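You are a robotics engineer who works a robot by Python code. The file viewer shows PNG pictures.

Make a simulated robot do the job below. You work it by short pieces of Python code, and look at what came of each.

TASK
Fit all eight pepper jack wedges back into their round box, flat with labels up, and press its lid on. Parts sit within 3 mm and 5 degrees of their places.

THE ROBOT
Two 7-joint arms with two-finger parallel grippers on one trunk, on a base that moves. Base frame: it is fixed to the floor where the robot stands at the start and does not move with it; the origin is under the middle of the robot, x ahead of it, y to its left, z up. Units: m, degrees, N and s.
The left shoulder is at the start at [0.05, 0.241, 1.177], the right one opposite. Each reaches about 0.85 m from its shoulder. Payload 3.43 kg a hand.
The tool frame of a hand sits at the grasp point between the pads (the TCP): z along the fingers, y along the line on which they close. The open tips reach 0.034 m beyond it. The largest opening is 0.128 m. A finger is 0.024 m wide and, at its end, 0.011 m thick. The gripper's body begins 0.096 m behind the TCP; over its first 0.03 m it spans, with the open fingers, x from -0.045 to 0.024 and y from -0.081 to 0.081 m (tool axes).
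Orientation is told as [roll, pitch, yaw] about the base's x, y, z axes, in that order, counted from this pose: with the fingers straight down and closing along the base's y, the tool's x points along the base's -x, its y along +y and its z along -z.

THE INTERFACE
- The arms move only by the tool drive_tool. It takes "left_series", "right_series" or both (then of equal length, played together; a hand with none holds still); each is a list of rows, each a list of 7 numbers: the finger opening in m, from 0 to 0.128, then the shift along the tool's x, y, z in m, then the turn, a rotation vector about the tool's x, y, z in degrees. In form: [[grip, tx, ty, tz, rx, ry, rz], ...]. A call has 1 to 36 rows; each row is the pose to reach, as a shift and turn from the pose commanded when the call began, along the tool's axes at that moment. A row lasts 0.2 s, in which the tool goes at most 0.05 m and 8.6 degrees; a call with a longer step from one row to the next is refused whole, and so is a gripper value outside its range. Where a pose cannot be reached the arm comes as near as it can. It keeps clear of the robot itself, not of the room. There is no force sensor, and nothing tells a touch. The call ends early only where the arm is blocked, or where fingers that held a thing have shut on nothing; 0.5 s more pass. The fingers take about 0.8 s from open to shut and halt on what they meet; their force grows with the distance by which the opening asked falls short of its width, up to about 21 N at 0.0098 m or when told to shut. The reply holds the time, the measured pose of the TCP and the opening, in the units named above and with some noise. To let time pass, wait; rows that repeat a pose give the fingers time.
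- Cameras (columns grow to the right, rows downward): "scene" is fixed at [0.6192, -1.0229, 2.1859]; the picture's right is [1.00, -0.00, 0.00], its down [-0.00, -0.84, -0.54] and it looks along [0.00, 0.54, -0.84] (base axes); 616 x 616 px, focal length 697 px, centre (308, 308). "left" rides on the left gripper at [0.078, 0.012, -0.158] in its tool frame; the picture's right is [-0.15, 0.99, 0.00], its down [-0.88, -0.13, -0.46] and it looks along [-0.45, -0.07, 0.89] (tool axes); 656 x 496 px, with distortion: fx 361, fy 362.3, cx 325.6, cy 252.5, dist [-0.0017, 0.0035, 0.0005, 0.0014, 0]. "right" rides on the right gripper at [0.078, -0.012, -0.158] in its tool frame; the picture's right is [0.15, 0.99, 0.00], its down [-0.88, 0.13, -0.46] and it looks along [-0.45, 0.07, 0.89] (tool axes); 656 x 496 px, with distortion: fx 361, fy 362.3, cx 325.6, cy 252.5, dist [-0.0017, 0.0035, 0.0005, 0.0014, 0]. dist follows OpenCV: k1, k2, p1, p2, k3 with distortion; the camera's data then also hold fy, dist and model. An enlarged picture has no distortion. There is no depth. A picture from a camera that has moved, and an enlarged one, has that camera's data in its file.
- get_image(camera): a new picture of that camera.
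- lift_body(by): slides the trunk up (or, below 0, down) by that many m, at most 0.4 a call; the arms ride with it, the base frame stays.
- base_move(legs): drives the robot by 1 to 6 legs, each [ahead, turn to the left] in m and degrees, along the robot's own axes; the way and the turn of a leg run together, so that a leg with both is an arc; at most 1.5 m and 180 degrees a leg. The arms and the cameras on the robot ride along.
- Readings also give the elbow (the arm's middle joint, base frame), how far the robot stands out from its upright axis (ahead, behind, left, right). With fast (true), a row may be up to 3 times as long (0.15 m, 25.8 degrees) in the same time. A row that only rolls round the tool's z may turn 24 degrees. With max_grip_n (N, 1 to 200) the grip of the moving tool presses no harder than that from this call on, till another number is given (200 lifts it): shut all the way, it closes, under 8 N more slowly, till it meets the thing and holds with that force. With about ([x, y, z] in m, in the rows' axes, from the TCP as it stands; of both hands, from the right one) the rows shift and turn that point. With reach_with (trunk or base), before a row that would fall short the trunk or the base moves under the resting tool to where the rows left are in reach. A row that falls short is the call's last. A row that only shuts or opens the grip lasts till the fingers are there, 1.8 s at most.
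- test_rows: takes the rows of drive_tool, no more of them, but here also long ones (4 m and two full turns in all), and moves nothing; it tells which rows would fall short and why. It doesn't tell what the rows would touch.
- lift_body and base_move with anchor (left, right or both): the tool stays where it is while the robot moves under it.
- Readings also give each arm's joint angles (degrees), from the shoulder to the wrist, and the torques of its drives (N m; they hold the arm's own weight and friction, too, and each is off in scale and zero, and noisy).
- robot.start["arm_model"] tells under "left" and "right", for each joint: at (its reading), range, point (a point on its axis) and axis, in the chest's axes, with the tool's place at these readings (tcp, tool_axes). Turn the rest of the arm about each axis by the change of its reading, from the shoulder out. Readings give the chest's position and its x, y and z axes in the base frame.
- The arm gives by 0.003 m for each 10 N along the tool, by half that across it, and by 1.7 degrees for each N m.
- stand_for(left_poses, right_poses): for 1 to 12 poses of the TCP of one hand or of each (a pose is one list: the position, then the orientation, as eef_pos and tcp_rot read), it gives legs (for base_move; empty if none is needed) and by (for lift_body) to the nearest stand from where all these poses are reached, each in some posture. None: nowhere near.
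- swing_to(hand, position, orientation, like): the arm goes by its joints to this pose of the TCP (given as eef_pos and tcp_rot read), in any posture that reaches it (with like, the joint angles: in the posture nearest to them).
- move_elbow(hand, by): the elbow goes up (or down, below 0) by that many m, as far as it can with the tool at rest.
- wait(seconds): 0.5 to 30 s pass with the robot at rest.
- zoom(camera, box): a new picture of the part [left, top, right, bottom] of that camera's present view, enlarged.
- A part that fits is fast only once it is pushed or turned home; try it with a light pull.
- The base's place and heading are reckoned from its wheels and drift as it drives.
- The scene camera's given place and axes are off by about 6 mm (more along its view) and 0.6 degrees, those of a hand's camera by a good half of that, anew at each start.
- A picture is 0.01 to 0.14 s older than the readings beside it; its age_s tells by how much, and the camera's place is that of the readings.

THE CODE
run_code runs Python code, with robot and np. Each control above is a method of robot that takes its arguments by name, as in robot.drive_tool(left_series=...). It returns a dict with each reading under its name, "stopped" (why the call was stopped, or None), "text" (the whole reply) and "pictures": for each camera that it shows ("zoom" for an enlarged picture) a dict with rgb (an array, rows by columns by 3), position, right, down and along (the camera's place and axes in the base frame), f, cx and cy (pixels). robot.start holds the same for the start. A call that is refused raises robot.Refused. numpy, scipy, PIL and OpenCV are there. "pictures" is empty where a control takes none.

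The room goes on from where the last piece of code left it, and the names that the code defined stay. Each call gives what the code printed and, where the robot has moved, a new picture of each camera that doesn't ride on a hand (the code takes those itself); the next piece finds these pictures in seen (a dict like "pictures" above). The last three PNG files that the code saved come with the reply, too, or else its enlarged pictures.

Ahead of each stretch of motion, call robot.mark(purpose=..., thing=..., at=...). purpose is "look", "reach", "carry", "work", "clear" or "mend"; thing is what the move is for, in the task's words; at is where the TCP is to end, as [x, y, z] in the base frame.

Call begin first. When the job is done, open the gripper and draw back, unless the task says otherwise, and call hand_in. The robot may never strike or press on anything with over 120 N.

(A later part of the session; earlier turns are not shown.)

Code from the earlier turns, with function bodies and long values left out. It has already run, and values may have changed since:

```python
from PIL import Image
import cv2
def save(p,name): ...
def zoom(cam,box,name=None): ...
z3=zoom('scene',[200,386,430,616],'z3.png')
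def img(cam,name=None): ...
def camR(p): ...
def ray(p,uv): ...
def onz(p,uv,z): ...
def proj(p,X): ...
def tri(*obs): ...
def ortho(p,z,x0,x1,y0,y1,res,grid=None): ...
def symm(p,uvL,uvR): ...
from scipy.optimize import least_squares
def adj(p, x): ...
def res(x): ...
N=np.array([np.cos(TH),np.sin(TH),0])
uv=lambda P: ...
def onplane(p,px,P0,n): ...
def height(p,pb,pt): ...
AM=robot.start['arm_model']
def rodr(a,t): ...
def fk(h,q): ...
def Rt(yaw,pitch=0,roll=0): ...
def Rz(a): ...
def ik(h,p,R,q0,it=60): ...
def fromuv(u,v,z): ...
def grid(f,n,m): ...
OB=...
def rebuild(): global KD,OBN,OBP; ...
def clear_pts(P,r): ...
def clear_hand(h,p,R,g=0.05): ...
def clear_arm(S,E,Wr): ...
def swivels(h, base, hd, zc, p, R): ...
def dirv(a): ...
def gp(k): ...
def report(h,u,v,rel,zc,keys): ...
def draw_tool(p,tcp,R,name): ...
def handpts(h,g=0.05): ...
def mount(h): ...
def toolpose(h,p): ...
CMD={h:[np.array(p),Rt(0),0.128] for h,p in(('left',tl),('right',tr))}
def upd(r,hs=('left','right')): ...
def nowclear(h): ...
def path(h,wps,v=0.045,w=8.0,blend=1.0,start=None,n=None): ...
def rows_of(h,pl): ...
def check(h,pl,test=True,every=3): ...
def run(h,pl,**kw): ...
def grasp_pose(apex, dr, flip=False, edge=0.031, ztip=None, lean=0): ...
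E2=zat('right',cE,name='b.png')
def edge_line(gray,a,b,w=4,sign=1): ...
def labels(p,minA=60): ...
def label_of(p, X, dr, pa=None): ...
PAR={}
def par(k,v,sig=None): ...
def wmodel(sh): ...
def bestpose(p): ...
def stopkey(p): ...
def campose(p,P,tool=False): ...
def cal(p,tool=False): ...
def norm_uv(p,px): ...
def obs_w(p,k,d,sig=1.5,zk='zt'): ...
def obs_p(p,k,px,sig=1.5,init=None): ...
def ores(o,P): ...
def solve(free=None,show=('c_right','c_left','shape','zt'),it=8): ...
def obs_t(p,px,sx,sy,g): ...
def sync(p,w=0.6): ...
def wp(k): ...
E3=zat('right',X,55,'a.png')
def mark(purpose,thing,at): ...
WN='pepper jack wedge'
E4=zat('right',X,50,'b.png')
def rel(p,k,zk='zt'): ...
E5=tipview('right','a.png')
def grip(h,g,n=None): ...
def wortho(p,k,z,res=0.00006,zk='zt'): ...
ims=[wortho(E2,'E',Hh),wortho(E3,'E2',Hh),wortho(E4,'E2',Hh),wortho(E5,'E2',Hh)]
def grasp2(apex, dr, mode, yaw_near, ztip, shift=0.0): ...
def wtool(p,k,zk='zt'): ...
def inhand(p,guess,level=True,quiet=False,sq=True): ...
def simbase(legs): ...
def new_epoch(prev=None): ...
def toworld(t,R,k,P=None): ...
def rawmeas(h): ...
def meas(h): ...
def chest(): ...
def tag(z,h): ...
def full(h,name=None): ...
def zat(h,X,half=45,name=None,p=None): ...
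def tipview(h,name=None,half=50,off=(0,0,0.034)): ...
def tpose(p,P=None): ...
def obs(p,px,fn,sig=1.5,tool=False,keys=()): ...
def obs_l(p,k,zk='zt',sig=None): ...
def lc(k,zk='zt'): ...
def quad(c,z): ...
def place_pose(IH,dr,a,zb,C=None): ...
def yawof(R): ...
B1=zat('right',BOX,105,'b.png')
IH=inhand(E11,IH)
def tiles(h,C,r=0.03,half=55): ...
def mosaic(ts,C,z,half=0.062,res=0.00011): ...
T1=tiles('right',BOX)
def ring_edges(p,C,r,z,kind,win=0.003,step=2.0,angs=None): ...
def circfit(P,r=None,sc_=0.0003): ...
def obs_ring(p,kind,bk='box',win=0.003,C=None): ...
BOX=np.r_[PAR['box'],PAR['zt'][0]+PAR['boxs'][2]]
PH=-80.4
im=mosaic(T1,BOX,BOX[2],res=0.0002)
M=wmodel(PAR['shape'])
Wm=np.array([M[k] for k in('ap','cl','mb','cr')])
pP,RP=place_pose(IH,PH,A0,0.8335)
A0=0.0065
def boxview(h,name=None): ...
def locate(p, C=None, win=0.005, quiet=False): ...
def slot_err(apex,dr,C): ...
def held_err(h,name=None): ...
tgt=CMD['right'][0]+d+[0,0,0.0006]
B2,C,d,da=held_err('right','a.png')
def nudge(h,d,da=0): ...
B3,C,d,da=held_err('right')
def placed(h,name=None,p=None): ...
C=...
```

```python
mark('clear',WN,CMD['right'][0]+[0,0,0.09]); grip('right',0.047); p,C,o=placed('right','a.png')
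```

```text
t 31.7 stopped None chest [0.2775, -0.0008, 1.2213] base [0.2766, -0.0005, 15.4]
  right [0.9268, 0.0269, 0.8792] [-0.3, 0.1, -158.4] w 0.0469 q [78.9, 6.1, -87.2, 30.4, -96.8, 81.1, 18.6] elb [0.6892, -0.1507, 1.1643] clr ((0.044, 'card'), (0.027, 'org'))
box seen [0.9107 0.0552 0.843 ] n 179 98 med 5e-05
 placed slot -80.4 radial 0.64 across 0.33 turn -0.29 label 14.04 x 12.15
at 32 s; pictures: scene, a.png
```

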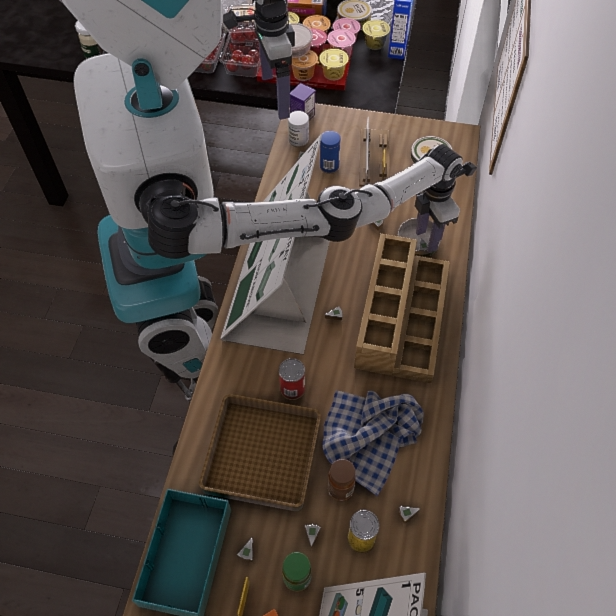

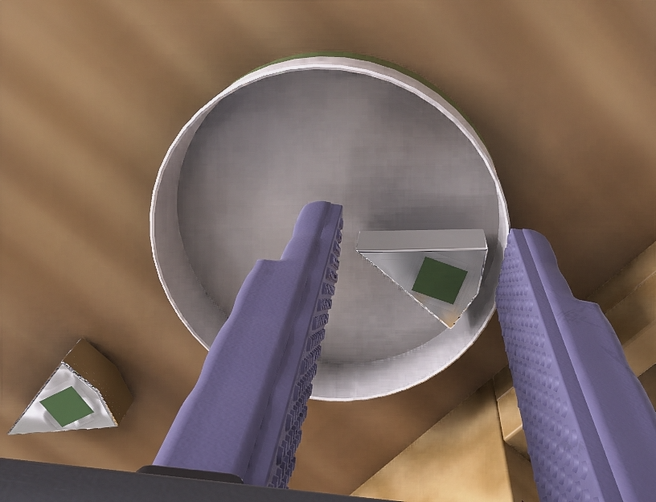

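```python
sync(p,0.7)
def options(h,k,slots,modes=('sl','sr'),base=None):
    c,Rc=base or chest(); Sh=c+Rc@AM[h]['pt'][1]; q0=[82,30,-87,70,-92,85,0] if h=='right' else [82,30,-87,70,88,-85,0]
    AM[h]['rg'][6]=[-400,400]
    for m in modes:
        for fl in(0,180):
            a,d=wp(k); p,R,y=grasp2(a,d,m,d+fl+(90 if m[0]=='b' else 0),0.8312,0.002); ih=(R.T@(a+[0,0,0.8196]-p),R.T@Rz(d)); g=0.042 if m[0]=='s' else 0.05
            q,e=ik(h,Rc.T@(p-c),Rc.T@R,q0); j=lambda q:int((q[6]+180)%360-180)
            print(k,m,fl,'yaw',round(yawof(R)),'j7',j(q),'j4',int(q[3]),'d',np.linalg.norm(p+[0,0,.236]-Sh).round(3),min(clear_hand(h,p+[0,0,z],R,g) for z in(0,0.04,0.08,0.11)))
            for s_ in slots:
                p2,R2_=place_pose(ih,s_,A0,0.8325); q2,e=ik(h,Rc.T@(p2-c),Rc.T@R2_,q0)
                print('      ',s_,'yaw',round(yawof(R2_)),'j7',j(q2),'d',np.linalg.norm(p2+[0,0,.236]-Sh).round(3),clear_hand(h,p2,R2_,g-0.006))
    AM[h]['rg'][6]=[-172,172]
options('right','F',[-125.4,-170.4,-215.4,-260.4])
for k in 'GHD': options('right',k,[])
```

```text
sync [ 0.0014 -0.0013  0.0002] [ 0.0977 -0.1072 -0.1553]
F sl 0 yaw -143 j7 -64 j4 33 d 0.596 (0.023, 'wall')
       -125.4 yaw -104 j7 -23 d 0.565 (0.023, 'org')
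       -170.4 yaw -149 j7 24 d 0.565 (0.027, 'org')
       -215.4 yaw 166 j7 65 d 0.585 (0.051, 'org')
       -260.4 yaw 121 j7 93 d 0.613 (0.055, 'wall')
F sl 180 yaw 37 j7 115 j4 33 d 0.596 (0.027, 'wall')
       -125.4 yaw 76 j7 156 d 0.565 (0.023, 'org')
       -170.4 yaw 31 j7 -155 d 0.565 (0.027, 'org')
       -215.4 yaw -14 j7 -114 d 0.585 (0.051, 'org')
       -260.4 yaw -59 j7 -86 d 0.613 (0.074, 'org')
F sr 0 yaw 173 j7 -22 j4 29 d 0.6 (-0.01, 'wall')
       -125.4 yaw -147 j7 19 d 0.568 (0.008, 'org')
       -170.4 yaw 168 j7 68 d 0.563 (0.018, 'org')
       -215.4 yaw 123 j7 110 d 0.581 (0.05, 'org')
       -260.4 yaw 78 j7 143 d 0.608 (0.078, 'wall')
F sr 180 yaw -7 j7 157 j4 29 d 0.6 (0.04, 'wall')
       -125.4 yaw 33 j7 -160 d 0.568 (0.008, 'org')
       -170.4 yaw -12 j7 -111 d 0.563 (0.018, 'org')
       -215.4 yaw -57 j7 -69 d 0.581 (0.05, 'org')
       -260.4 yaw -102 j7 -36 d 0.608 (0.078, 'wall')
G sl 0 yaw 106 j7 48 j4 73 d 0.514 (0.027, 'basket')
G sl 180 yaw -74 j7 -130 j4 73 d 0.514 (0.027, 'basket')
G sr 0 yaw 63 j7 92 j4 73 d 0.511 (0.007, 'basket')
G sr 180 yaw -117 j7 -87 j4 74 d 0.511 (0.007, 'basket')
H sl 0 yaw -88 j7 -131 j4 76 d 0.505 (0.048, 'green')
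H sl 180 yaw 92 j7 48 j4 76 d 0.505 (0.048, 'green')
H sr 0 yaw -131 j7 -87 j4 75 d 0.508 (0.042, 'green')
H sr 180 yaw 49 j7 92 j4 75 d 0.508 (0.042, 'green')
D sl 0 yaw 34 j7 -138 j4 120 d 0.335 (0.028, 'card')
D sl 180 yaw -146 j7 40 j4 120 d 0.335 (0.029, 'org')
D sr 0 yaw -10 j7 -94 j4 120 d 0.335 (-0.004, 'card')
D sr 180 yaw 170 j7 85 j4 120 d 0.335 (0.049, 'card')
at 32 s; pictures: none, as the robot has not moved
```

```python
DEP=0.0048
def gpose(k,mode,yaw): return grasp2(*wp(k),mode,yaw,PAR['zt'][0]+0.0166-DEP,0.002 if mode[0]=='s' else -0.002)
def yaw_path(h,pts,y0,y1,g1,lo=1,hi=None,**kw):
    # spread the turn and the opening over the way between waypoint lo and hi
    P=[CMD[h][0]]+[np.array(x,float) for x in pts]; hi=hi or len(P)-1; L=np.r_[0,np.cumsum([np.linalg.norm(b-a) for a,b in zip(P[:-1],P[1:])])]
    f=np.clip((L-L[lo])/(L[hi]-L[lo]),0,1); g0=CMD[h][2]
    assert abs((y0-yawof(CMD[h][1])+180)%360-180)<6
    return path(h,[(P[i],Rt(y0+f[i]*(y1-y0)),g0+f[i]*(g1-g0)) for i in range(1,len(P))],**kw)
def up(p,z): return np.r_[p[:2],z]
def look_wedge(h,k):
    Rf=full(h,'a.png'); p=zat(h,lc(k),55,'b.png'); obs_l(p,k); solve(show=('zt','w'+k)); sync(p,0.7); return p
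pG,RG,yG=gpose('F','sl',-143); mark('reach',WN,pG)
pl=yaw_path('right',[up(CMD['right'][0],0.975)-0.008*N,fromuv(0.87,-0.1,1.0),up(pG,0.98)-0.01*N,pG+[0,0,0.032]],-158,yG,0.042); check('right',pl,every=3)
run('right',pl); p=look_wedge('right','F')
```

```text
2 [0.917 0.031 0.946] [ 85.  11. -86.  41. -96.  88.  24.] 0.0001 [ 0.696 -0.172  1.195] (0.066, 'card') (0.032, 'org')
5 [ 0.888 -0.068  0.983] [ 87.  34. -85.  71. -94.  92.  29.] 0.0001 [ 0.691 -0.294  1.208] (0.077, 'card') (0.041, 'org')
8 [ 0.853 -0.197  0.993] [ 86.  57. -83.  89. -92.  93.  21.] 0.0 [ 0.637 -0.406  1.212] (0.089, 'wall') (0.052, 'org')
11 [ 0.826 -0.326  0.997] [ 86.  75. -83.  93. -91.  93.   4.] 0.0 [ 0.565 -0.475  1.217] (0.089, 'wall') (0.056, 'org')
14 [ 0.813 -0.459  0.99 ] [ 85.  86. -83.  82. -91.  91. -20.] 0.0 [ 0.516 -0.503  1.22 ] (0.073, 'wall') (0.046, 'wall')
17 [ 0.801 -0.591  0.98 ] [ 84.  86. -84.  57. -90.  89. -48.] 0.0001 [ 0.513 -0.504  1.219] (0.058, 'wall') (0.033, 'wall')
20 [ 0.807 -0.626  0.902] [ 73.  78. -89.  38. -80.  78. -61.] 0.0 [ 0.548 -0.485  1.198] (0.045, 'wall') (0.023, 'wall')
21 [ 0.807 -0.626  0.898] [ 73.  78. -89.  38. -79.  77. -62.] 0.0001 [ 0.55  -0.483  1.196] (0.044, 'wall') (0.023, 'wall')
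rows 22 worst arm (0.043, 'card', 0) hand (0.023, 'wall', 20) q end [ 73.  78. -89.  38. -79.  77. -62.]
every row is in reach
t 36.7 stopped None chest [0.278, -0.0004, 1.2209] base [0.2766, -0.0005, 15.4]
  right [0.8071, -0.631, 0.9] [0.4, -0.1, -143.6] w 0.0414 q [74.2, 77.5, -90.7, 37.5, -79.4, 77.2, -62.0] elb [0.5489, -0.4832, 1.1981] clr ((0.043, 'wall'), (0.022, 'wall'))
cost 135.1 bad []
zt [0.8198] +- [0.0008]
wF [ 0.8371 -0.6209 -2.8814] +- [0.0007 0.0006 0.0035]
sync [ 0.0014 -0.001   0.0022] [-0.3257 -0.1904  0.1827]
at 37 s; pictures: scene, a.png, b.png
```

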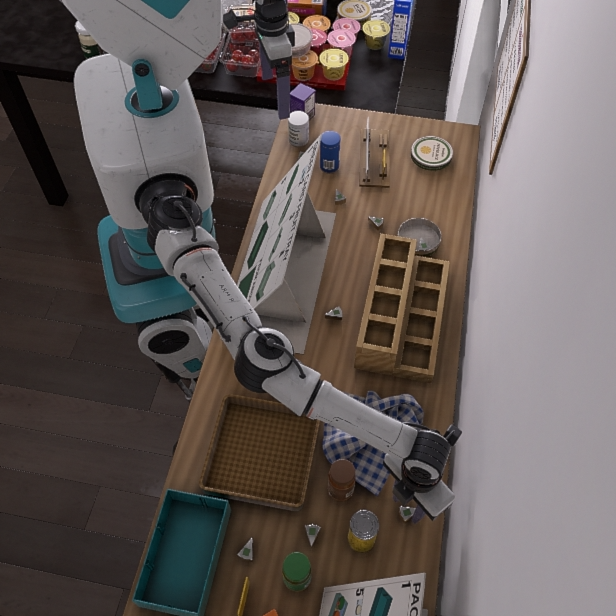

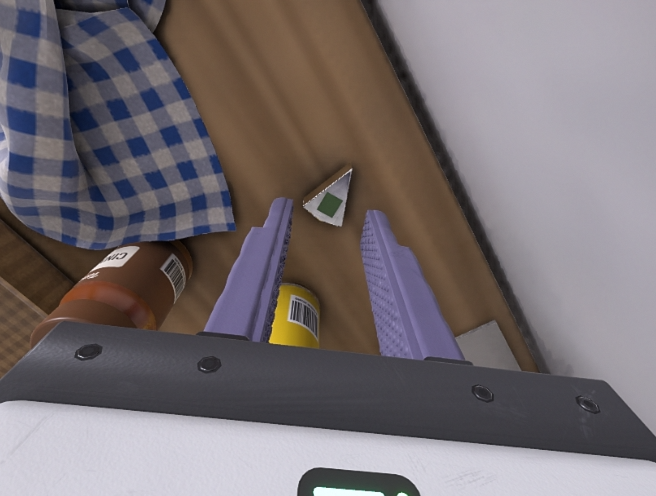

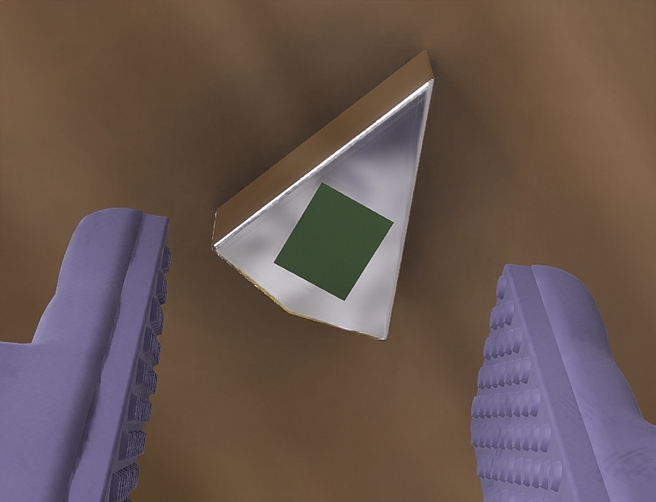

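```python
def take(h,k,mode,yaw,p):
    global IH,pG,RG,yG
    pG,RG,yG=gpose(k,mode,yaw); g=CMD[h][2]
    ih=inhand(p,wtool(p,k),sq=False,quiet=True); t,R=tpose(p); dz=(t+R@ih[0])[2]-PAR['zt'][0]; print('label height check',round(dz,4))
    pG=pG+[0,0,np.clip(0.5*dz,-0.001,0.001)]
    run(h,path(h,[(pG+[0,0,0.014],RG,g),(pG,RG,g)],v=0.018))
    for _ in range(2):
        q=tipview(h,'a.png'); gs=wtool(q,k); ih=inhand(q,gs,sq=False); print('vs model',ih[0]-gs[0]); assert np.linalg.norm((ih[0]-gs[0])[:2])<0.0035
        dep=0.034+0.0166-(0.7*ih[0][2]+0.3*gs[0][2]); print('depth',round(dep,4))
        if 0.0035<dep<0.0068: break
        nudge(h,np.array([0,0,dep-DEP]))
    obs_l(q,k); sync(q,0.5)
    grip(h,0.023 if mode[0]=='s' else 0.034,4)
    q=tipview(h,'b.png'); IH=inhand(q,ih); inhand(q,ih,False)
take('right','F','sl',-143,p)
```

```text
label height check -0.0
t 38.2 stopped None chest [0.278, -0.0004, 1.2209] base [0.2766, -0.0005, 15.4]
  right [0.8058, -0.6299, 0.8667] [0.0, 0.3, -143.6] w 0.0414 q [68.1, 74.6, -90.7, 33.1, -74.3, 73.4, -64.7] elb [0.5597, -0.475, 1.1822] clr ((0.045, 'wall'), (0.024, 'wall'))
label in tool [0.0017 0.0033 0.0295] depth 0.0042 squeeze,angles [ 0.    -0.047] rms 0.02 px [363.6 255.4]
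vs model [ 0.0005 -0.0008 -0.0004]
depth 0.004
sync [-0.      0.0007  0.001 ] [ 0.145  -0.1327  0.0521]
t 39.5 stopped None chest [0.278, -0.0004, 1.2209] base [0.2766, -0.0005, 15.4]
  right [0.8058, -0.6301, 0.8659] [-0.3, -0.1, -143.7] w 0.0273 q [68.3, 74.2, -90.7, 32.5, -74.6, 73.9, -64.7] elb [0.5603, -0.474, 1.1826] clr ((0.043, 'wall'), (0.022, 'wall'))
label in tool [0.0013 0.0035 0.0292] depth 0.0045 squeeze,angles [ 0.022 -0.061] rms 0.05 px [364.4 260.3]
label in tool [0.0015 0.0034 0.0286] depth 0.0051 squeeze,angles [ 0.025 -0.067  0.347 -0.316] rms 0.01 px [364.4 260.3]
at 40 s; pictures: scene, a.png, b.png
```

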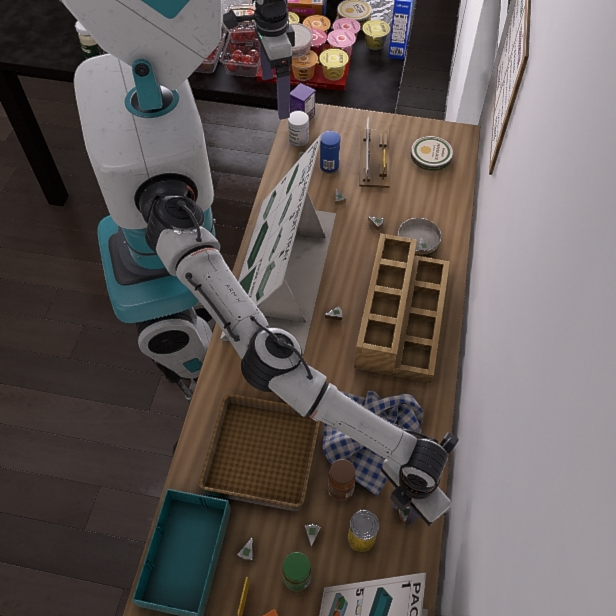

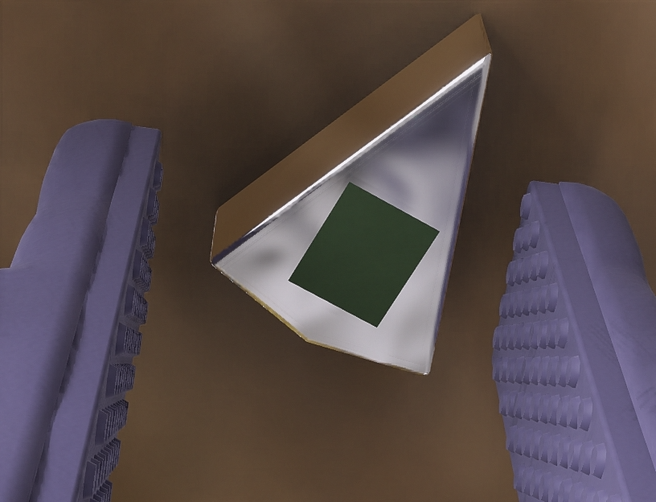

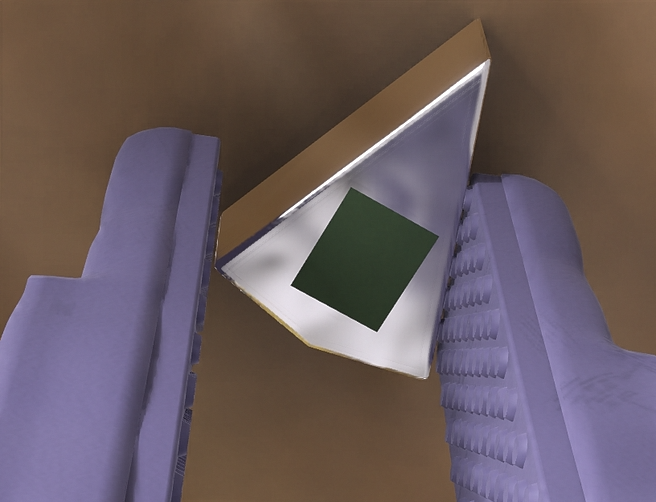

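```python
def over(h,slot):
    p,R=place_pose(IH,slot,A0,0); return up(p,BOX[2]+0.034+0.001),R
pP,RP=over('right',-170.4); mark('carry',WN,pP)
run('right',path('right',[(CMD['right'][0]+[0,0,0.018],RG,0.023)],v=0.02))
q=tipview('right'); ih=inhand(q,IH); assert np.linalg.norm(ih[0]-IH[0])<0.0015
pl=yaw_path('right',[up(pG,0.985)-0.01*N,fromuv(0.86,-0.1,1.0),up(pP,0.985),pP+[0,0,0.018]],yG,yawof(RP),0.023); check('right',pl,every=0)
run('right',pl); q=tipview('right'); IH=inhand(q,IH); p,C,d,da=held_err('right','a.png')
```

```text
t 40.6 stopped None chest [0.2781, -0.0004, 1.2209] base [0.2766, -0.0005, 15.4]
  right [0.8048, -0.6294, 0.8848] [-0.3, -0.2, -143.7] w 0.0271 q [71.2, 76.0, -90.3, 35.1, -77.2, 76.0, -63.3] elb [0.5529, -0.4781, 1.1899] clr ((0.044, 'wall'), (0.023, 'wall'))
label in tool [0.0013 0.0035 0.0291] depth 0.0046 squeeze,angles [0.024 0.035] rms 0.04 px [364.3 260.3]
rows 23 worst arm (0.045, 'wall', 0) hand (0.024, 'wall', 0) q end [ 81.  13. -90.  54. -96.  83.  25.]
every row is in reach
t 45.7 stopped None chest [0.278, -0.0011, 1.2215] base [0.2766, -0.0005, 15.4]
  right [0.8764, 0.0454, 0.8959] [-0.1, -0.4, -148.9] w 0.0271 q [80.5, 13.1, -89.7, 53.1, -96.1, 83.3, 24.7] elb [0.6926, -0.1873, 1.1711] clr ((0.05, 'card'), (0.028, 'org'))
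label in tool [0.0016 0.0034 0.0286] depth 0.0051 squeeze,angles [0.025 0.046] rms 0.03 px [364.3 259.8]
box seen [0.9103 0.0545 0.8438] n 220 15 med 4e-05
held: slot, radial, across, turn (np.float64(-170.4), np.float64(0.74), np.float64(0.43), np.float64(0.0)) tip above rim 18.2 tilt 0.0
at 46 s; pictures: scene, a.png
```

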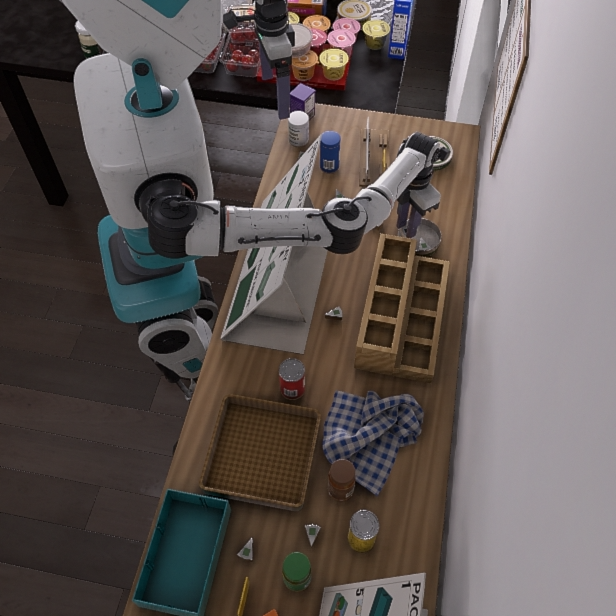

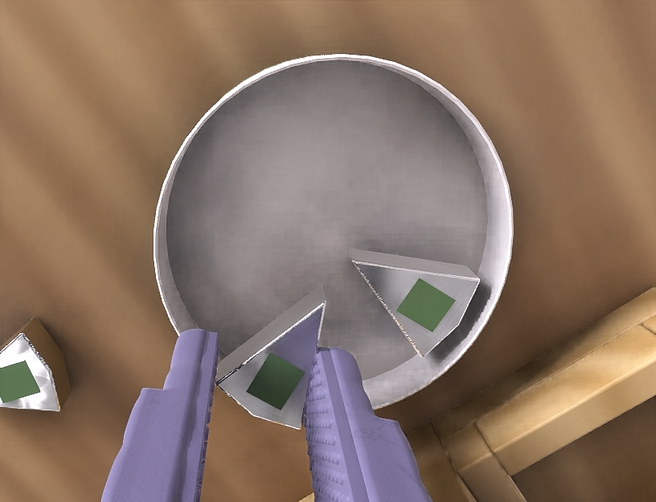

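```python
def put(h,d,da,gopen=0.036):
    p0,R0_,g=CMD[h]; run(h,path(h,[(p0+d+[0,0,0.0004],Rz(da)@R0_,g)],v=0.01))
    for i in range(3):
        p,C,d,da=held_err(h)
        if np.linalg.norm(d[:2])<0.0014 and d[2]>-0.002 and abs(da)<1.5: break
        assert i<2 and np.linalg.norm(d)<0.005
        nudge(h,0.75*d,da)
    mark('clear',WN,CMD[h][0]+[0,0,0.09]); grip(h,gopen); p,C,o=placed(h,'a.png'); sync(p,0.7); return p
p=put('right',d,da)
```

```text
t 47.0 stopped None chest [0.278, -0.001, 1.2215] base [0.2766, -0.0005, 15.4]
  right [0.8787, 0.049, 0.8795] [-0.1, -0.4, -148.9] w 0.0271 q [78.9, 12.0, -90.2, 50.7, -96.6, 81.6, 23.6] elb [0.6923, -0.1818, 1.1637] clr ((0.045, 'card'), (0.032, 'org'))
box seen [0.9104 0.0556 0.8446] n 235 37 med 6e-05
held: slot, radial, across, turn (np.float64(-170.4), np.float64(-0.96), np.float64(-0.62), np.float64(-0.02)) tip above rim 0.6 tilt 0.04
t 47.8 stopped None chest [0.278, -0.001, 1.2215] base [0.2766, -0.0005, 15.4]
  right [0.8788, 0.0488, 0.8794] [-0.1, -0.4, -148.9] w 0.0362 q [78.9, 12.0, -90.2, 50.7, -96.6, 81.6, 23.6] elb [0.6923, -0.1818, 1.1637] clr ((0.045, 'card'), (0.029, 'org'))
box seen [0.9105 0.0557 0.8446] n 235 37 med 6e-05
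 placed slot -170.4 radial 0.09 across 0.48 turn 0.06 label 14.20 x 12.07
 placed slot -80.4 radial 1.17 across 0.91 turn -0.13 label 14.15 x 12.14
sync [ 0.0003 -0.0002  0.0001] [-0.1611  0.4439 -0.0689]
at 48 s; pictures: scene, a.png
```

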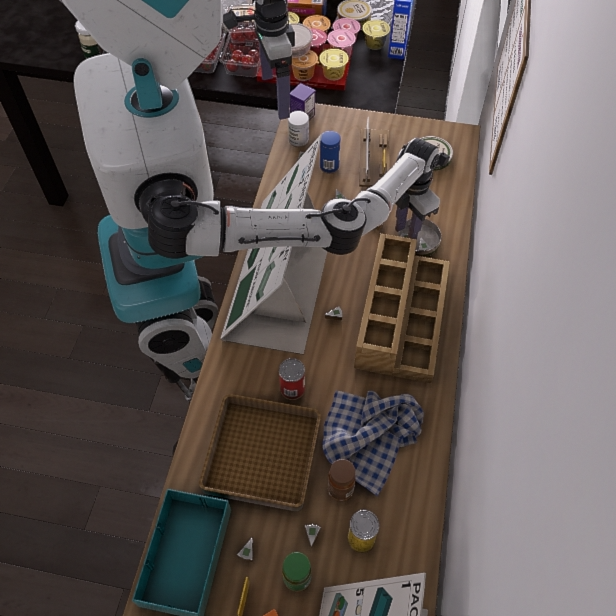

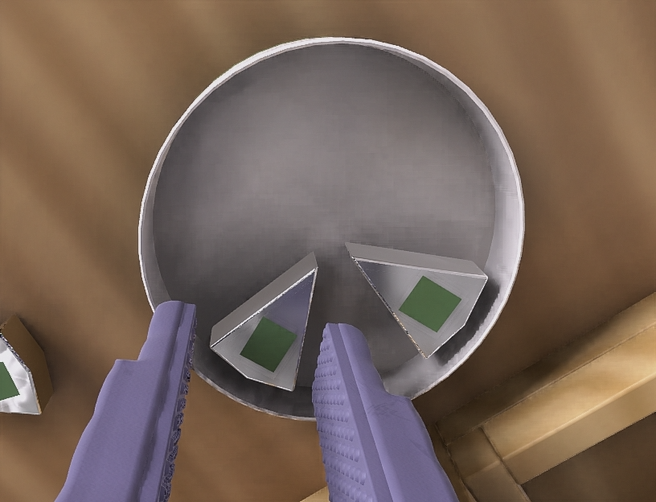

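```python
pG,RG,yG=gpose('G','sl',-254); mark('reach',WN,pG)
pl=yaw_path('right',[up(CMD['right'][0],0.98),fromuv(0.82,-0.1,1.01),up(pG,1.0),pG+[0,0,0.032]],-149,yG,0.042); check('right',pl,every=4)
run('right',pl); p=look_wedge('right','G')
```

```text
3 [0.871 0.037 0.974] [ 87.  18. -87.  61. -93.  91.  30.] 0.0 [ 0.7   -0.21   1.208] (0.077, 'card') (0.038, 'org')
7 [ 0.824 -0.123  0.996] [ 88.  50. -85.  94. -91.  93.  52.] 0.0 [ 0.659 -0.374  1.216] (0.096, 'card') (0.055, 'org')
11 [ 0.774 -0.287  1.009] [ 88.  79. -84. 108. -89.  94.  58.] 0.0 [ 0.549 -0.485  1.221] (0.147, 'card') (0.067, 'org')
15 [ 0.711 -0.448  1.005] [ 88. 104. -84. 107. -89.  93.  53.] 0.0 [ 0.421 -0.528  1.226] (0.176, 'wall') (0.089, 'brown')
19 [ 0.648 -0.609  1.001] [ 87. 115. -86.  87. -89.  92.  43.] 0.0 [ 0.358 -0.528  1.229] (0.197, 'card') (0.048, 'brown')
23 [ 0.629 -0.657  0.901] [  89.  113. -106.   76.  -86.   74.   51.] 0.0 [ 0.369 -0.529  1.217] (0.168, 'card2') (0.03, 'basket')
24 [ 0.629 -0.657  0.898] [  89.  113. -107.   75.  -85.   74.   51.] 0.0 [ 0.37  -0.529  1.217] (0.166, 'card2') (0.028, 'basket')
rows 25 worst arm (0.045, 'card', 0) hand (0.028, 'basket', 24) q end [  89.  113. -107.   75.  -85.   74.   51.]
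every row is in reach
t 53.2 stopped None chest [0.278, -0.001, 1.2215] base [0.2766, -0.0005, 15.4]
  right [0.6264, -0.662, 0.8947] [-0.3, -0.4, 105.9] w 0.042 q [89.8, 112.6, -107.3, 74.0, -84.6, 73.3, 50.2] elb [0.373, -0.5311, 1.2139] clr ((0.163, 'card2'), (0.029, 'basket'))
cost 137.4 bad []
zt [0.8197] +- [0.0008]
wG [ 0.6233 -0.6871  1.4743] +- [0.0006 0.0005 0.0034]
sync [ 0.0003 -0.0015 -0.0026] [ 0.4287 -0.1225 -0.1   ]
at 53 s; pictures: scene, a.png, b.png
```

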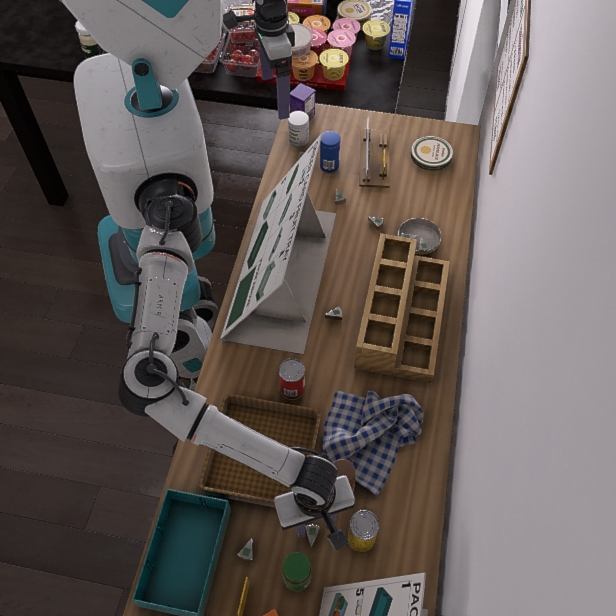

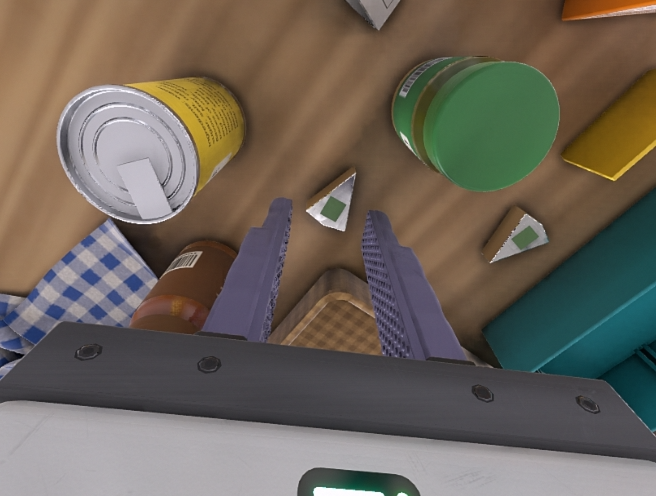

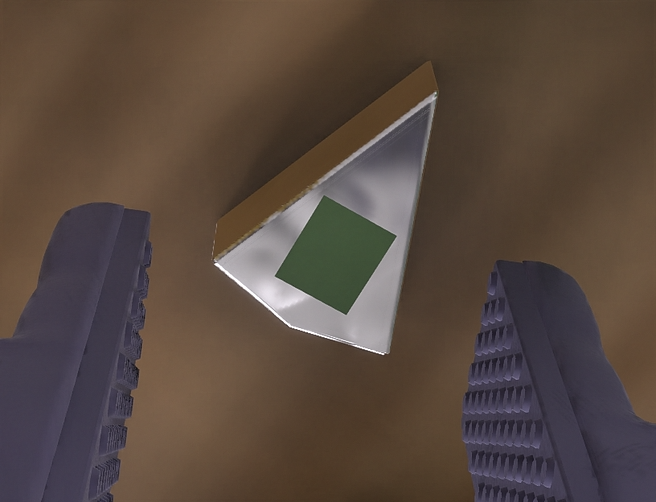

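```python
Rf=full('right')
for a,b in[((492,124),(259,483)),((130,153),(441,372))]:
    X,e=tri((cal(Rf),a),(cal(z3),b)); print(X,e); assert X[2]<0.94
print('yellow',tri((cal(Rf),(614,179)),(cal(z3),(125,512))),'teal',onz(cal(Rf),(483,330),0.82),height(cal(z3),(82,345),(78,307)))
obs_l(zat('right',lc('H')),'H'); solve(show=('wH',))
take('right','G','sl',-254,p)
```

```text
[ 0.5967 -0.7404  0.9082] [0.0011, 0.0011]
[ 0.7209 -0.6725  0.9132] [0.0013, 0.0013]
yellow (array([ 0.505 , -0.7472,  0.8691]), [0.0, 0.0]) teal [ 0.4658 -0.6102  0.82  ] (array([ 0.4666, -0.6198,  0.822 ]), array([ 0.4719, -0.618 ,  0.9047]))
cost 139.0 bad []
wH [ 0.5101 -0.6693 -1.9107] +- [0.0006 0.0005 0.0029]
label height check -0.0001
t 54.4 stopped None chest [0.278, -0.001, 1.2215] base [0.2766, -0.0005, 15.4]
  right [0.6278, -0.6609, 0.8656] [0.0, 0.1, 106.0] w 0.042 q [89.7, 110.5, -113.4, 72.8, -82.7, 67.5, 50.3] elb [0.378, -0.5296, 1.2175] clr ((0.148, 'green'), (0.027, 'basket'))
label in tool [0.0011 0.0047 0.0291] depth 0.0046 squeeze,angles [ 0.    -0.011] rms 0.02 px [375.  268.6]
vs model [0.0003 0.     0.0004]
depth 0.0046
sync [ 0.0014 -0.0005 -0.0001] [-0.1367 -0.0102  0.0892]
t 55.9 stopped None chest [0.278, -0.001, 1.2215] base [0.2766, -0.0005, 15.4]
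  right [0.628, -0.6609, 0.8657] [0.0, 0.2, 106.0] w 0.0277 q [89.7, 110.5, -113.3, 72.8, -82.7, 67.5, 50.3] elb [0.378, -0.5296, 1.2175] clr ((0.148, 'green'), (0.026, 'basket'))
label in tool [0.001  0.0035 0.0292] depth 0.0045 squeeze,angles [0.017 0.127] rms 0.07 px [364.5 266.9]
label in tool [0.0021 0.0033 0.0267] depth 0.007 squeeze,angles [ 0.03   0.253  1.733 -0.581] rms 0.04 px [364.5 266.9]
at 56 s; pictures: scene, a.png, b.png
```

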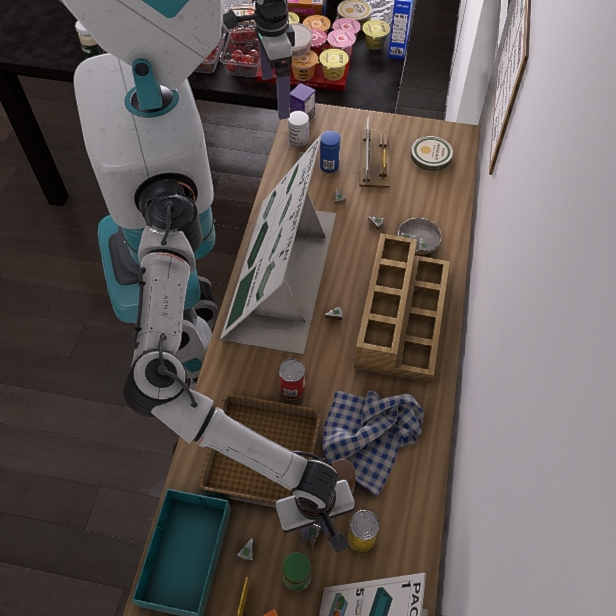

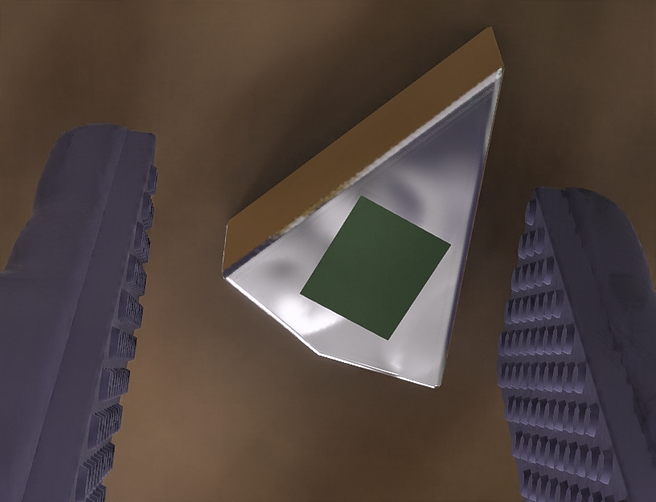

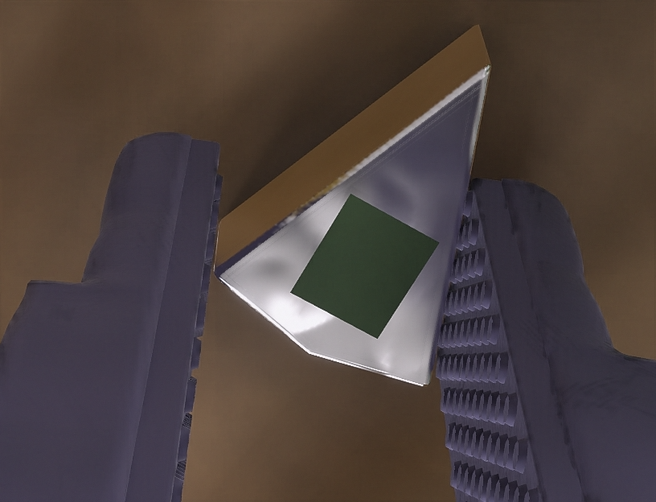

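```python
pP,RP=over('right',-215.4); mark('carry',WN,pP)
pl=yaw_path('right',[up(pG,1.0),fromuv(0.82,-0.1,1.01),up(pP,0.985),pP+[0,0,0.018]],-254,yawof(RP)-360,0.023); check('right',pl,every=0)
run('right',pl); q=tipview('right'); IH=inhand(q,IH); p,C,d,da=held_err('right','a.png')
```

```text
rows 26 worst arm (0.047, 'card', 25) hand (0.025, 'basket', 0) q end [ 80.   6. -88.  43. -97.  83.  66.]
every row is in reach
t 61.5 stopped None chest [0.278, -0.0009, 1.2219] base [0.2766, -0.0005, 15.4]
  right [0.8848, 0.0758, 0.8948] [0.1, -0.1, 166.1] w 0.0276 q [80.4, 5.6, -89.1, 42.1, -96.4, 83.0, 66.3] elb [0.6863, -0.1462, 1.1695] clr ((0.047, 'card'), (0.057, 'org'))
label in tool [0.0012 0.0035 0.0288] depth 0.0049 squeeze,angles [ 0.019 -0.012] rms 0.02 px [364.5 267.3]
box seen [0.9109 0.0553 0.8438] n 221 12 med 6e-05
held: slot, radial, across, turn (np.float64(144.6), np.float64(2.19), np.float64(-0.63), np.float64(0.11)) tip above rim 17.0 tilt 0.0
at 62 s; pictures: scene, a.png
```

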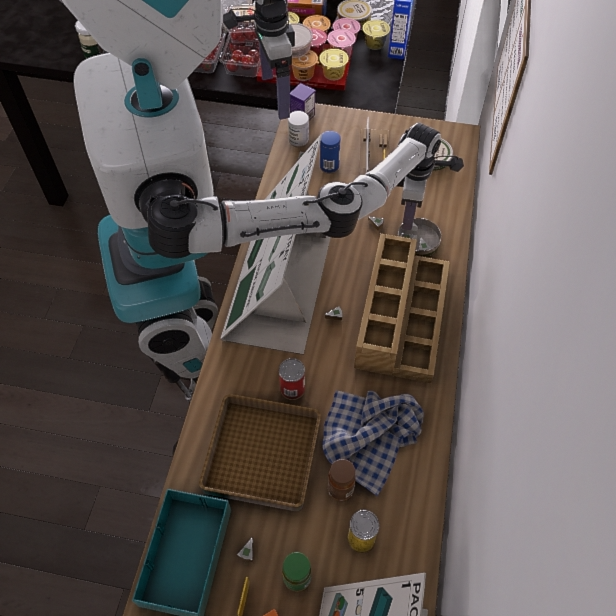

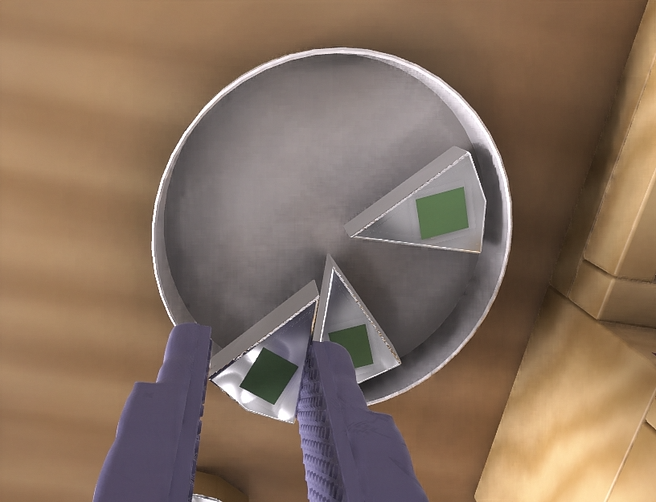

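```python
p=put('right',d,da)
OB['teal']=np.vstack([grid(lambda a,b:np.array([0.472-a*0.045,-0.618-a*0.21,0.825+b*0.085]),41,12),grid(lambda a,b:np.array([0.472-a*0.13,-0.618+a*0.028,0.825+b*0.085]),26,12)])
OB['ypiece']=grid(lambda a,b:np.array([0.505-a*0.012,-0.747-a*0.07,0.825+b*0.045]),14,8); rebuild()
options('right','H',[-125.4],('sl',)); options('right','D',[-260.4],('bl','br'))
```

```text
t 62.8 stopped None chest [0.278, -0.001, 1.2219] base [0.2766, -0.0005, 15.4]
  right [0.8864, 0.0738, 0.8786] [0.1, 0.0, 166.0] w 0.0276 q [78.9, 5.1, -89.5, 40.4, -96.9, 81.4, 65.3] elb [0.686, -0.1457, 1.1651] clr ((0.043, 'card'), (0.055, 'org'))
box seen [0.9107 0.0552 0.8437] n 243 22 med 6e-05
held: slot, radial, across, turn (np.float64(144.6), np.float64(-0.51), np.float64(0.36), np.float64(0.06)) tip above rim 1.1 tilt 0.12
t 63.6 stopped None chest [0.278, -0.001, 1.2219] base [0.2766, -0.0005, 15.4]
  right [0.8865, 0.0736, 0.8785] [0.1, 0.0, 166.0] w 0.0355 q [78.9, 5.1, -89.5, 40.4, -96.9, 81.4, 65.3] elb [0.686, -0.1457, 1.1651] clr ((0.043, 'card'), (0.051, 'org'))
box seen [0.9108 0.0553 0.8438] n 241 22 med 6e-05
 placed slot 144.6 radial 0.28 across 1.15 turn 0.02 label 14.13 x 12.04
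 placed slot -80.4 radial 0.64 across 0.71 turn -0.02 label 14.21 x 12.17
sync [-0.0011  0.0006 -0.0016] [-0.0837  0.0052  0.1732]
H sl 0 yaw -88 j7 -130 j4 76 d 0.505 (0.003, 'teal')
       -125.4 yaw -104 j7 -23 d 0.565 (0.023, 'org')
H sl 180 yaw 92 j7 48 j4 76 d 0.505 (0.003, 'teal')
       -125.4 yaw 76 j7 156 d 0.565 (0.023, 'org')
D bl 0 yaw 114 j7 142 j4 123 d 0.325 (0.018, 'card')
       -260.4 yaw -158 j7 22 d 0.601 (0.055, 'org')
D bl 180 yaw -66 j7 -36 j4 123 d 0.325 (0.006, 'card')
       -260.4 yaw 22 j7 -157 d 0.601 (0.055, 'org')
D br 0 yaw 89 j7 165 j4 123 d 0.325 (0.019, 'card')
       -260.4 yaw 177 j7 36 d 0.613 (0.033, 'wall')
D br 180 yaw -91 j7 -13 j4 123 d 0.325 (0.019, 'card')
       -260.4 yaw -3 j7 -143 d 0.613 (0.057, 'org')
at 64 s; pictures: scene, a.png
```

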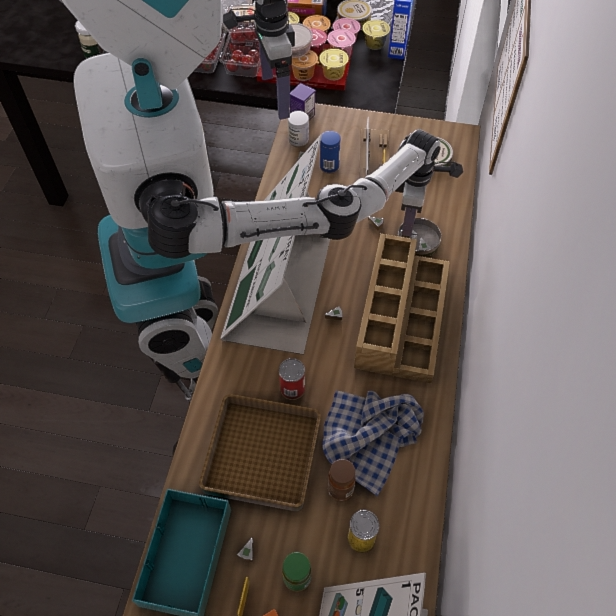

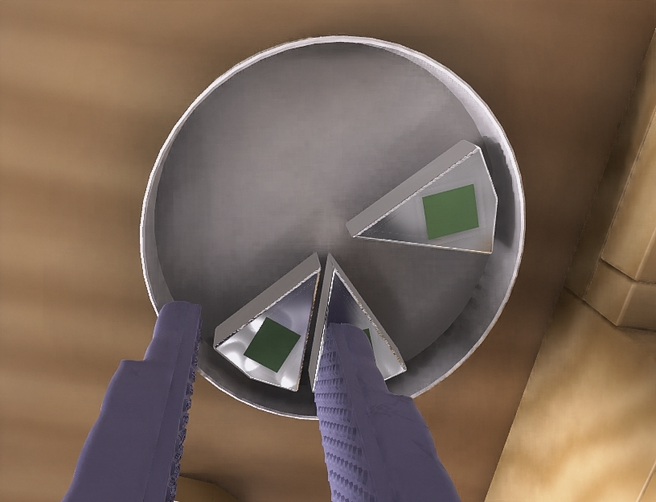

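```python
def gpose(k,mode,yaw): return grasp2(*wp(k),mode,yaw,PAR['zt'][0]+0.0166-DEP,0.002 if mode[0]=='s' else 0.001)
pG,RG,yG=gpose('H','bl',-366); a_,d_=wp('H'); IH=(RG.T@(a_+[0,0,0.8196]-pG),RG.T@Rz(d_)); pP,RP=over('right',-260.4)
print(robot.test_rows(right_series=rows_of('right',path('right',[(pP,RP,0.036)])))['text'],clear_hand('right',pG,RG,0.05))
mark('reach',WN,pG)
pl=yaw_path('right',[up(CMD['right'][0],0.98),fromuv(0.82,-0.15,1.01),up(pG,1.0),pG+[0,0,0.032]],-194,yG,0.05); check('right',pl,every=3)
```

```text
every row is in reach (0.017, 'ypiece')
2 [0.883 0.076 0.947] [ 85.   8. -88.  47. -95.  88.  69.] 0.0 [ 0.693 -0.157  1.196] (0.067, 'card') (0.054, 'org')
5 [ 0.855 -0.021  0.988] [ 87.  30. -86.  76. -93.  93.  94.] 0.0 [ 0.695 -0.275  1.211] (0.079, 'card') (0.046, 'org')
8 [ 0.819 -0.148  0.997] [ 87.  54. -84.  97. -91.  94. 115.] 0.0 [ 0.647 -0.393  1.214] (0.101, 'card') (0.055, 'org')
11 [ 0.783 -0.274  1.007] [ 87.  76. -83. 106. -89.  94. 126.] 0.0 [ 0.562 -0.477  1.22 ] (0.141, 'wall') (0.065, 'org')
14 [ 0.719 -0.39   1.008] [ 87.  98. -83. 113. -88.  93. 134.] 0.0 [ 0.45  -0.524  1.226] (0.175, 'card') (0.099, 'red')
17 [ 0.643 -0.499  1.005] [ 86. 118. -84. 111. -88.  92. 136.] 0.0 [ 0.344 -0.526  1.232] (0.201, 'card') (0.06, 'brown')
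20 [ 0.567 -0.607  1.002] [ 87. 130. -86.  99. -88.  91. 136.] 0.0 [ 0.282 -0.51   1.234] (0.216, 'card') (0.094, 'green')
23 [ 0.51  -0.688  0.965] [ 89. 132. -94.  83. -89.  86. 141.] 0.0 [ 0.271 -0.506  1.224] (0.216, 'card') (0.039, 'teal')
26 [ 0.509 -0.689  0.897] [  94.  131. -106.   80.  -91.   77.  153.] 0.0 [ 0.278 -0.508  1.202] (0.183, 'teal') (0.021, 'ypiece')
rows 27 worst arm (0.043, 'card', 0) hand (0.021, 'ypiece', 25) q end [  94.  131. -106.   80.  -91.   77.  153.]
every row is in reach
at 64 s; pictures: scene
```

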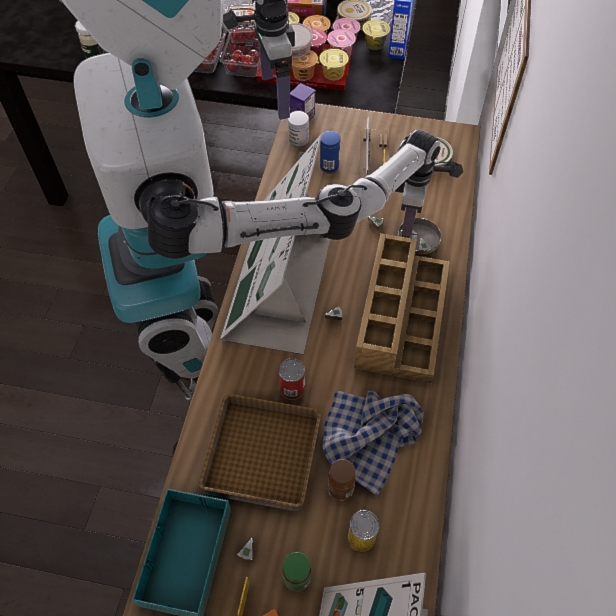

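```python
run('right',pl); p=look_wedge('right','H')
```

```text
t 69.6 stopped None chest [0.278, -0.001, 1.2217] base [0.2766, -0.0005, 15.4]
  right [0.5068, -0.6893, 0.898] [0.0, 0.1, -7.3] w 0.0502 q [95.7, 130.8, -105.9, 80.1, -91.7, 78.1, 152.8] elb [0.2765, -0.5064, 1.1987] clr ((0.184, 'green'), (0.022, 'ypiece'))
cost 139.6 bad []
zt [0.8197] +- [0.0008]
wH [ 0.5102 -0.6693 -1.9109] +- [0.0005 0.0004 0.0024]
sync [0.0007 0.0015 0.0005] [ 0.0278  0.1271 -0.0157]
at 70 s; pictures: scene, a.png, b.png
```

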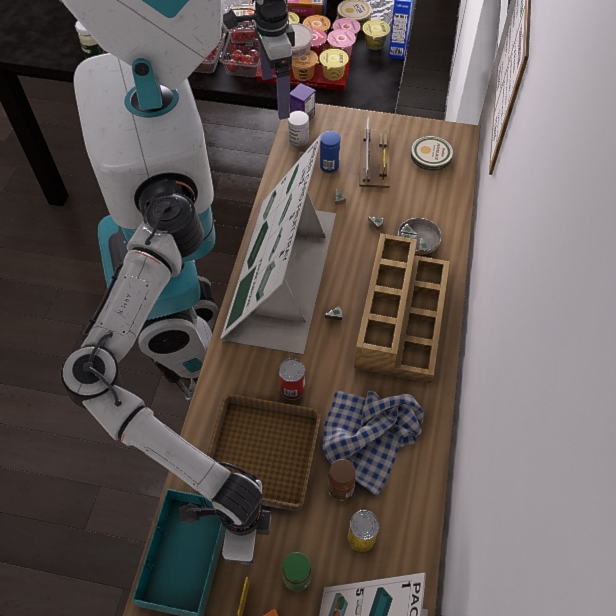

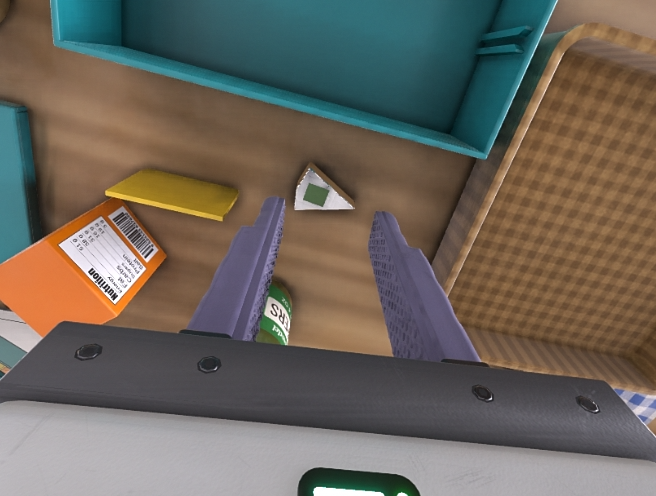

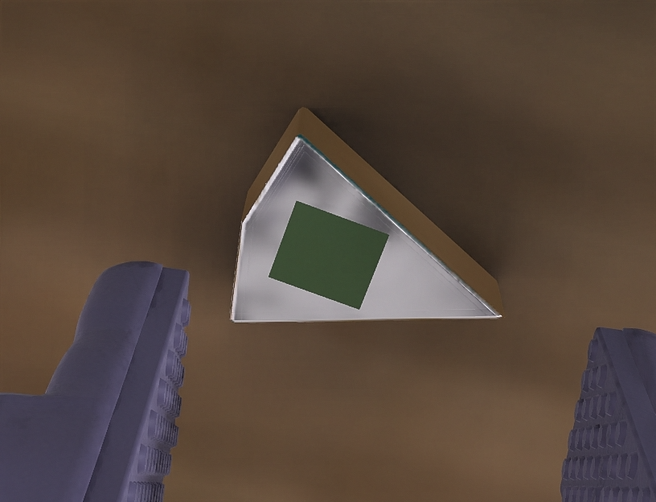

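```python
take('right','H','bl',-366,p)
```

```text
label height check 0.0
t 70.9 stopped None chest [0.278, -0.001, 1.2217] base [0.2766, -0.0005, 15.4]
  right [0.5073, -0.6918, 0.8648] [0.0, 0.2, -7.3] w 0.0502 q [98.1, 129.6, -112.3, 77.4, -91.7, 73.4, 151.9] elb [0.2838, -0.5049, 1.192] clr ((0.152, 'teal'), (0.016, 'ypiece'))
label in tool [ 0.0068 -0.0067  0.0285] depth 0.0052 squeeze,angles [-0.     0.025] rms 0.04 px [282.5 211. ]
vs model [-0.0009 -0.0004 -0.0001]
depth 0.0051
sync [ 0.0008 -0.0007 -0.0003] [0.0444 0.211  0.0298]
t 72.0 stopped None chest [0.278, -0.001, 1.2217] base [0.2766, -0.0005, 15.4]
  right [0.5073, -0.6918, 0.865] [0.2, -0.3, -7.4] w 0.039 q [98.2, 129.9, -112.2, 77.6, -91.6, 73.1, 151.7] elb [0.2867, -0.5092, 1.1888] clr ((0.152, 'teal'), (0.021, 'ypiece'))
label in tool [ 0.0071 -0.0071  0.0285] depth 0.0052 squeeze,angles [0.021 0.04 ] rms 0.02 px [279.9 208.2]
label in tool [ 0.0073 -0.0071  0.0278] depth 0.0059 squeeze,angles [ 0.024  0.035 -0.161 -0.456] rms 0.01 px [279.9 208.2]
at 72 s; pictures: scene, a.png, b.png
```

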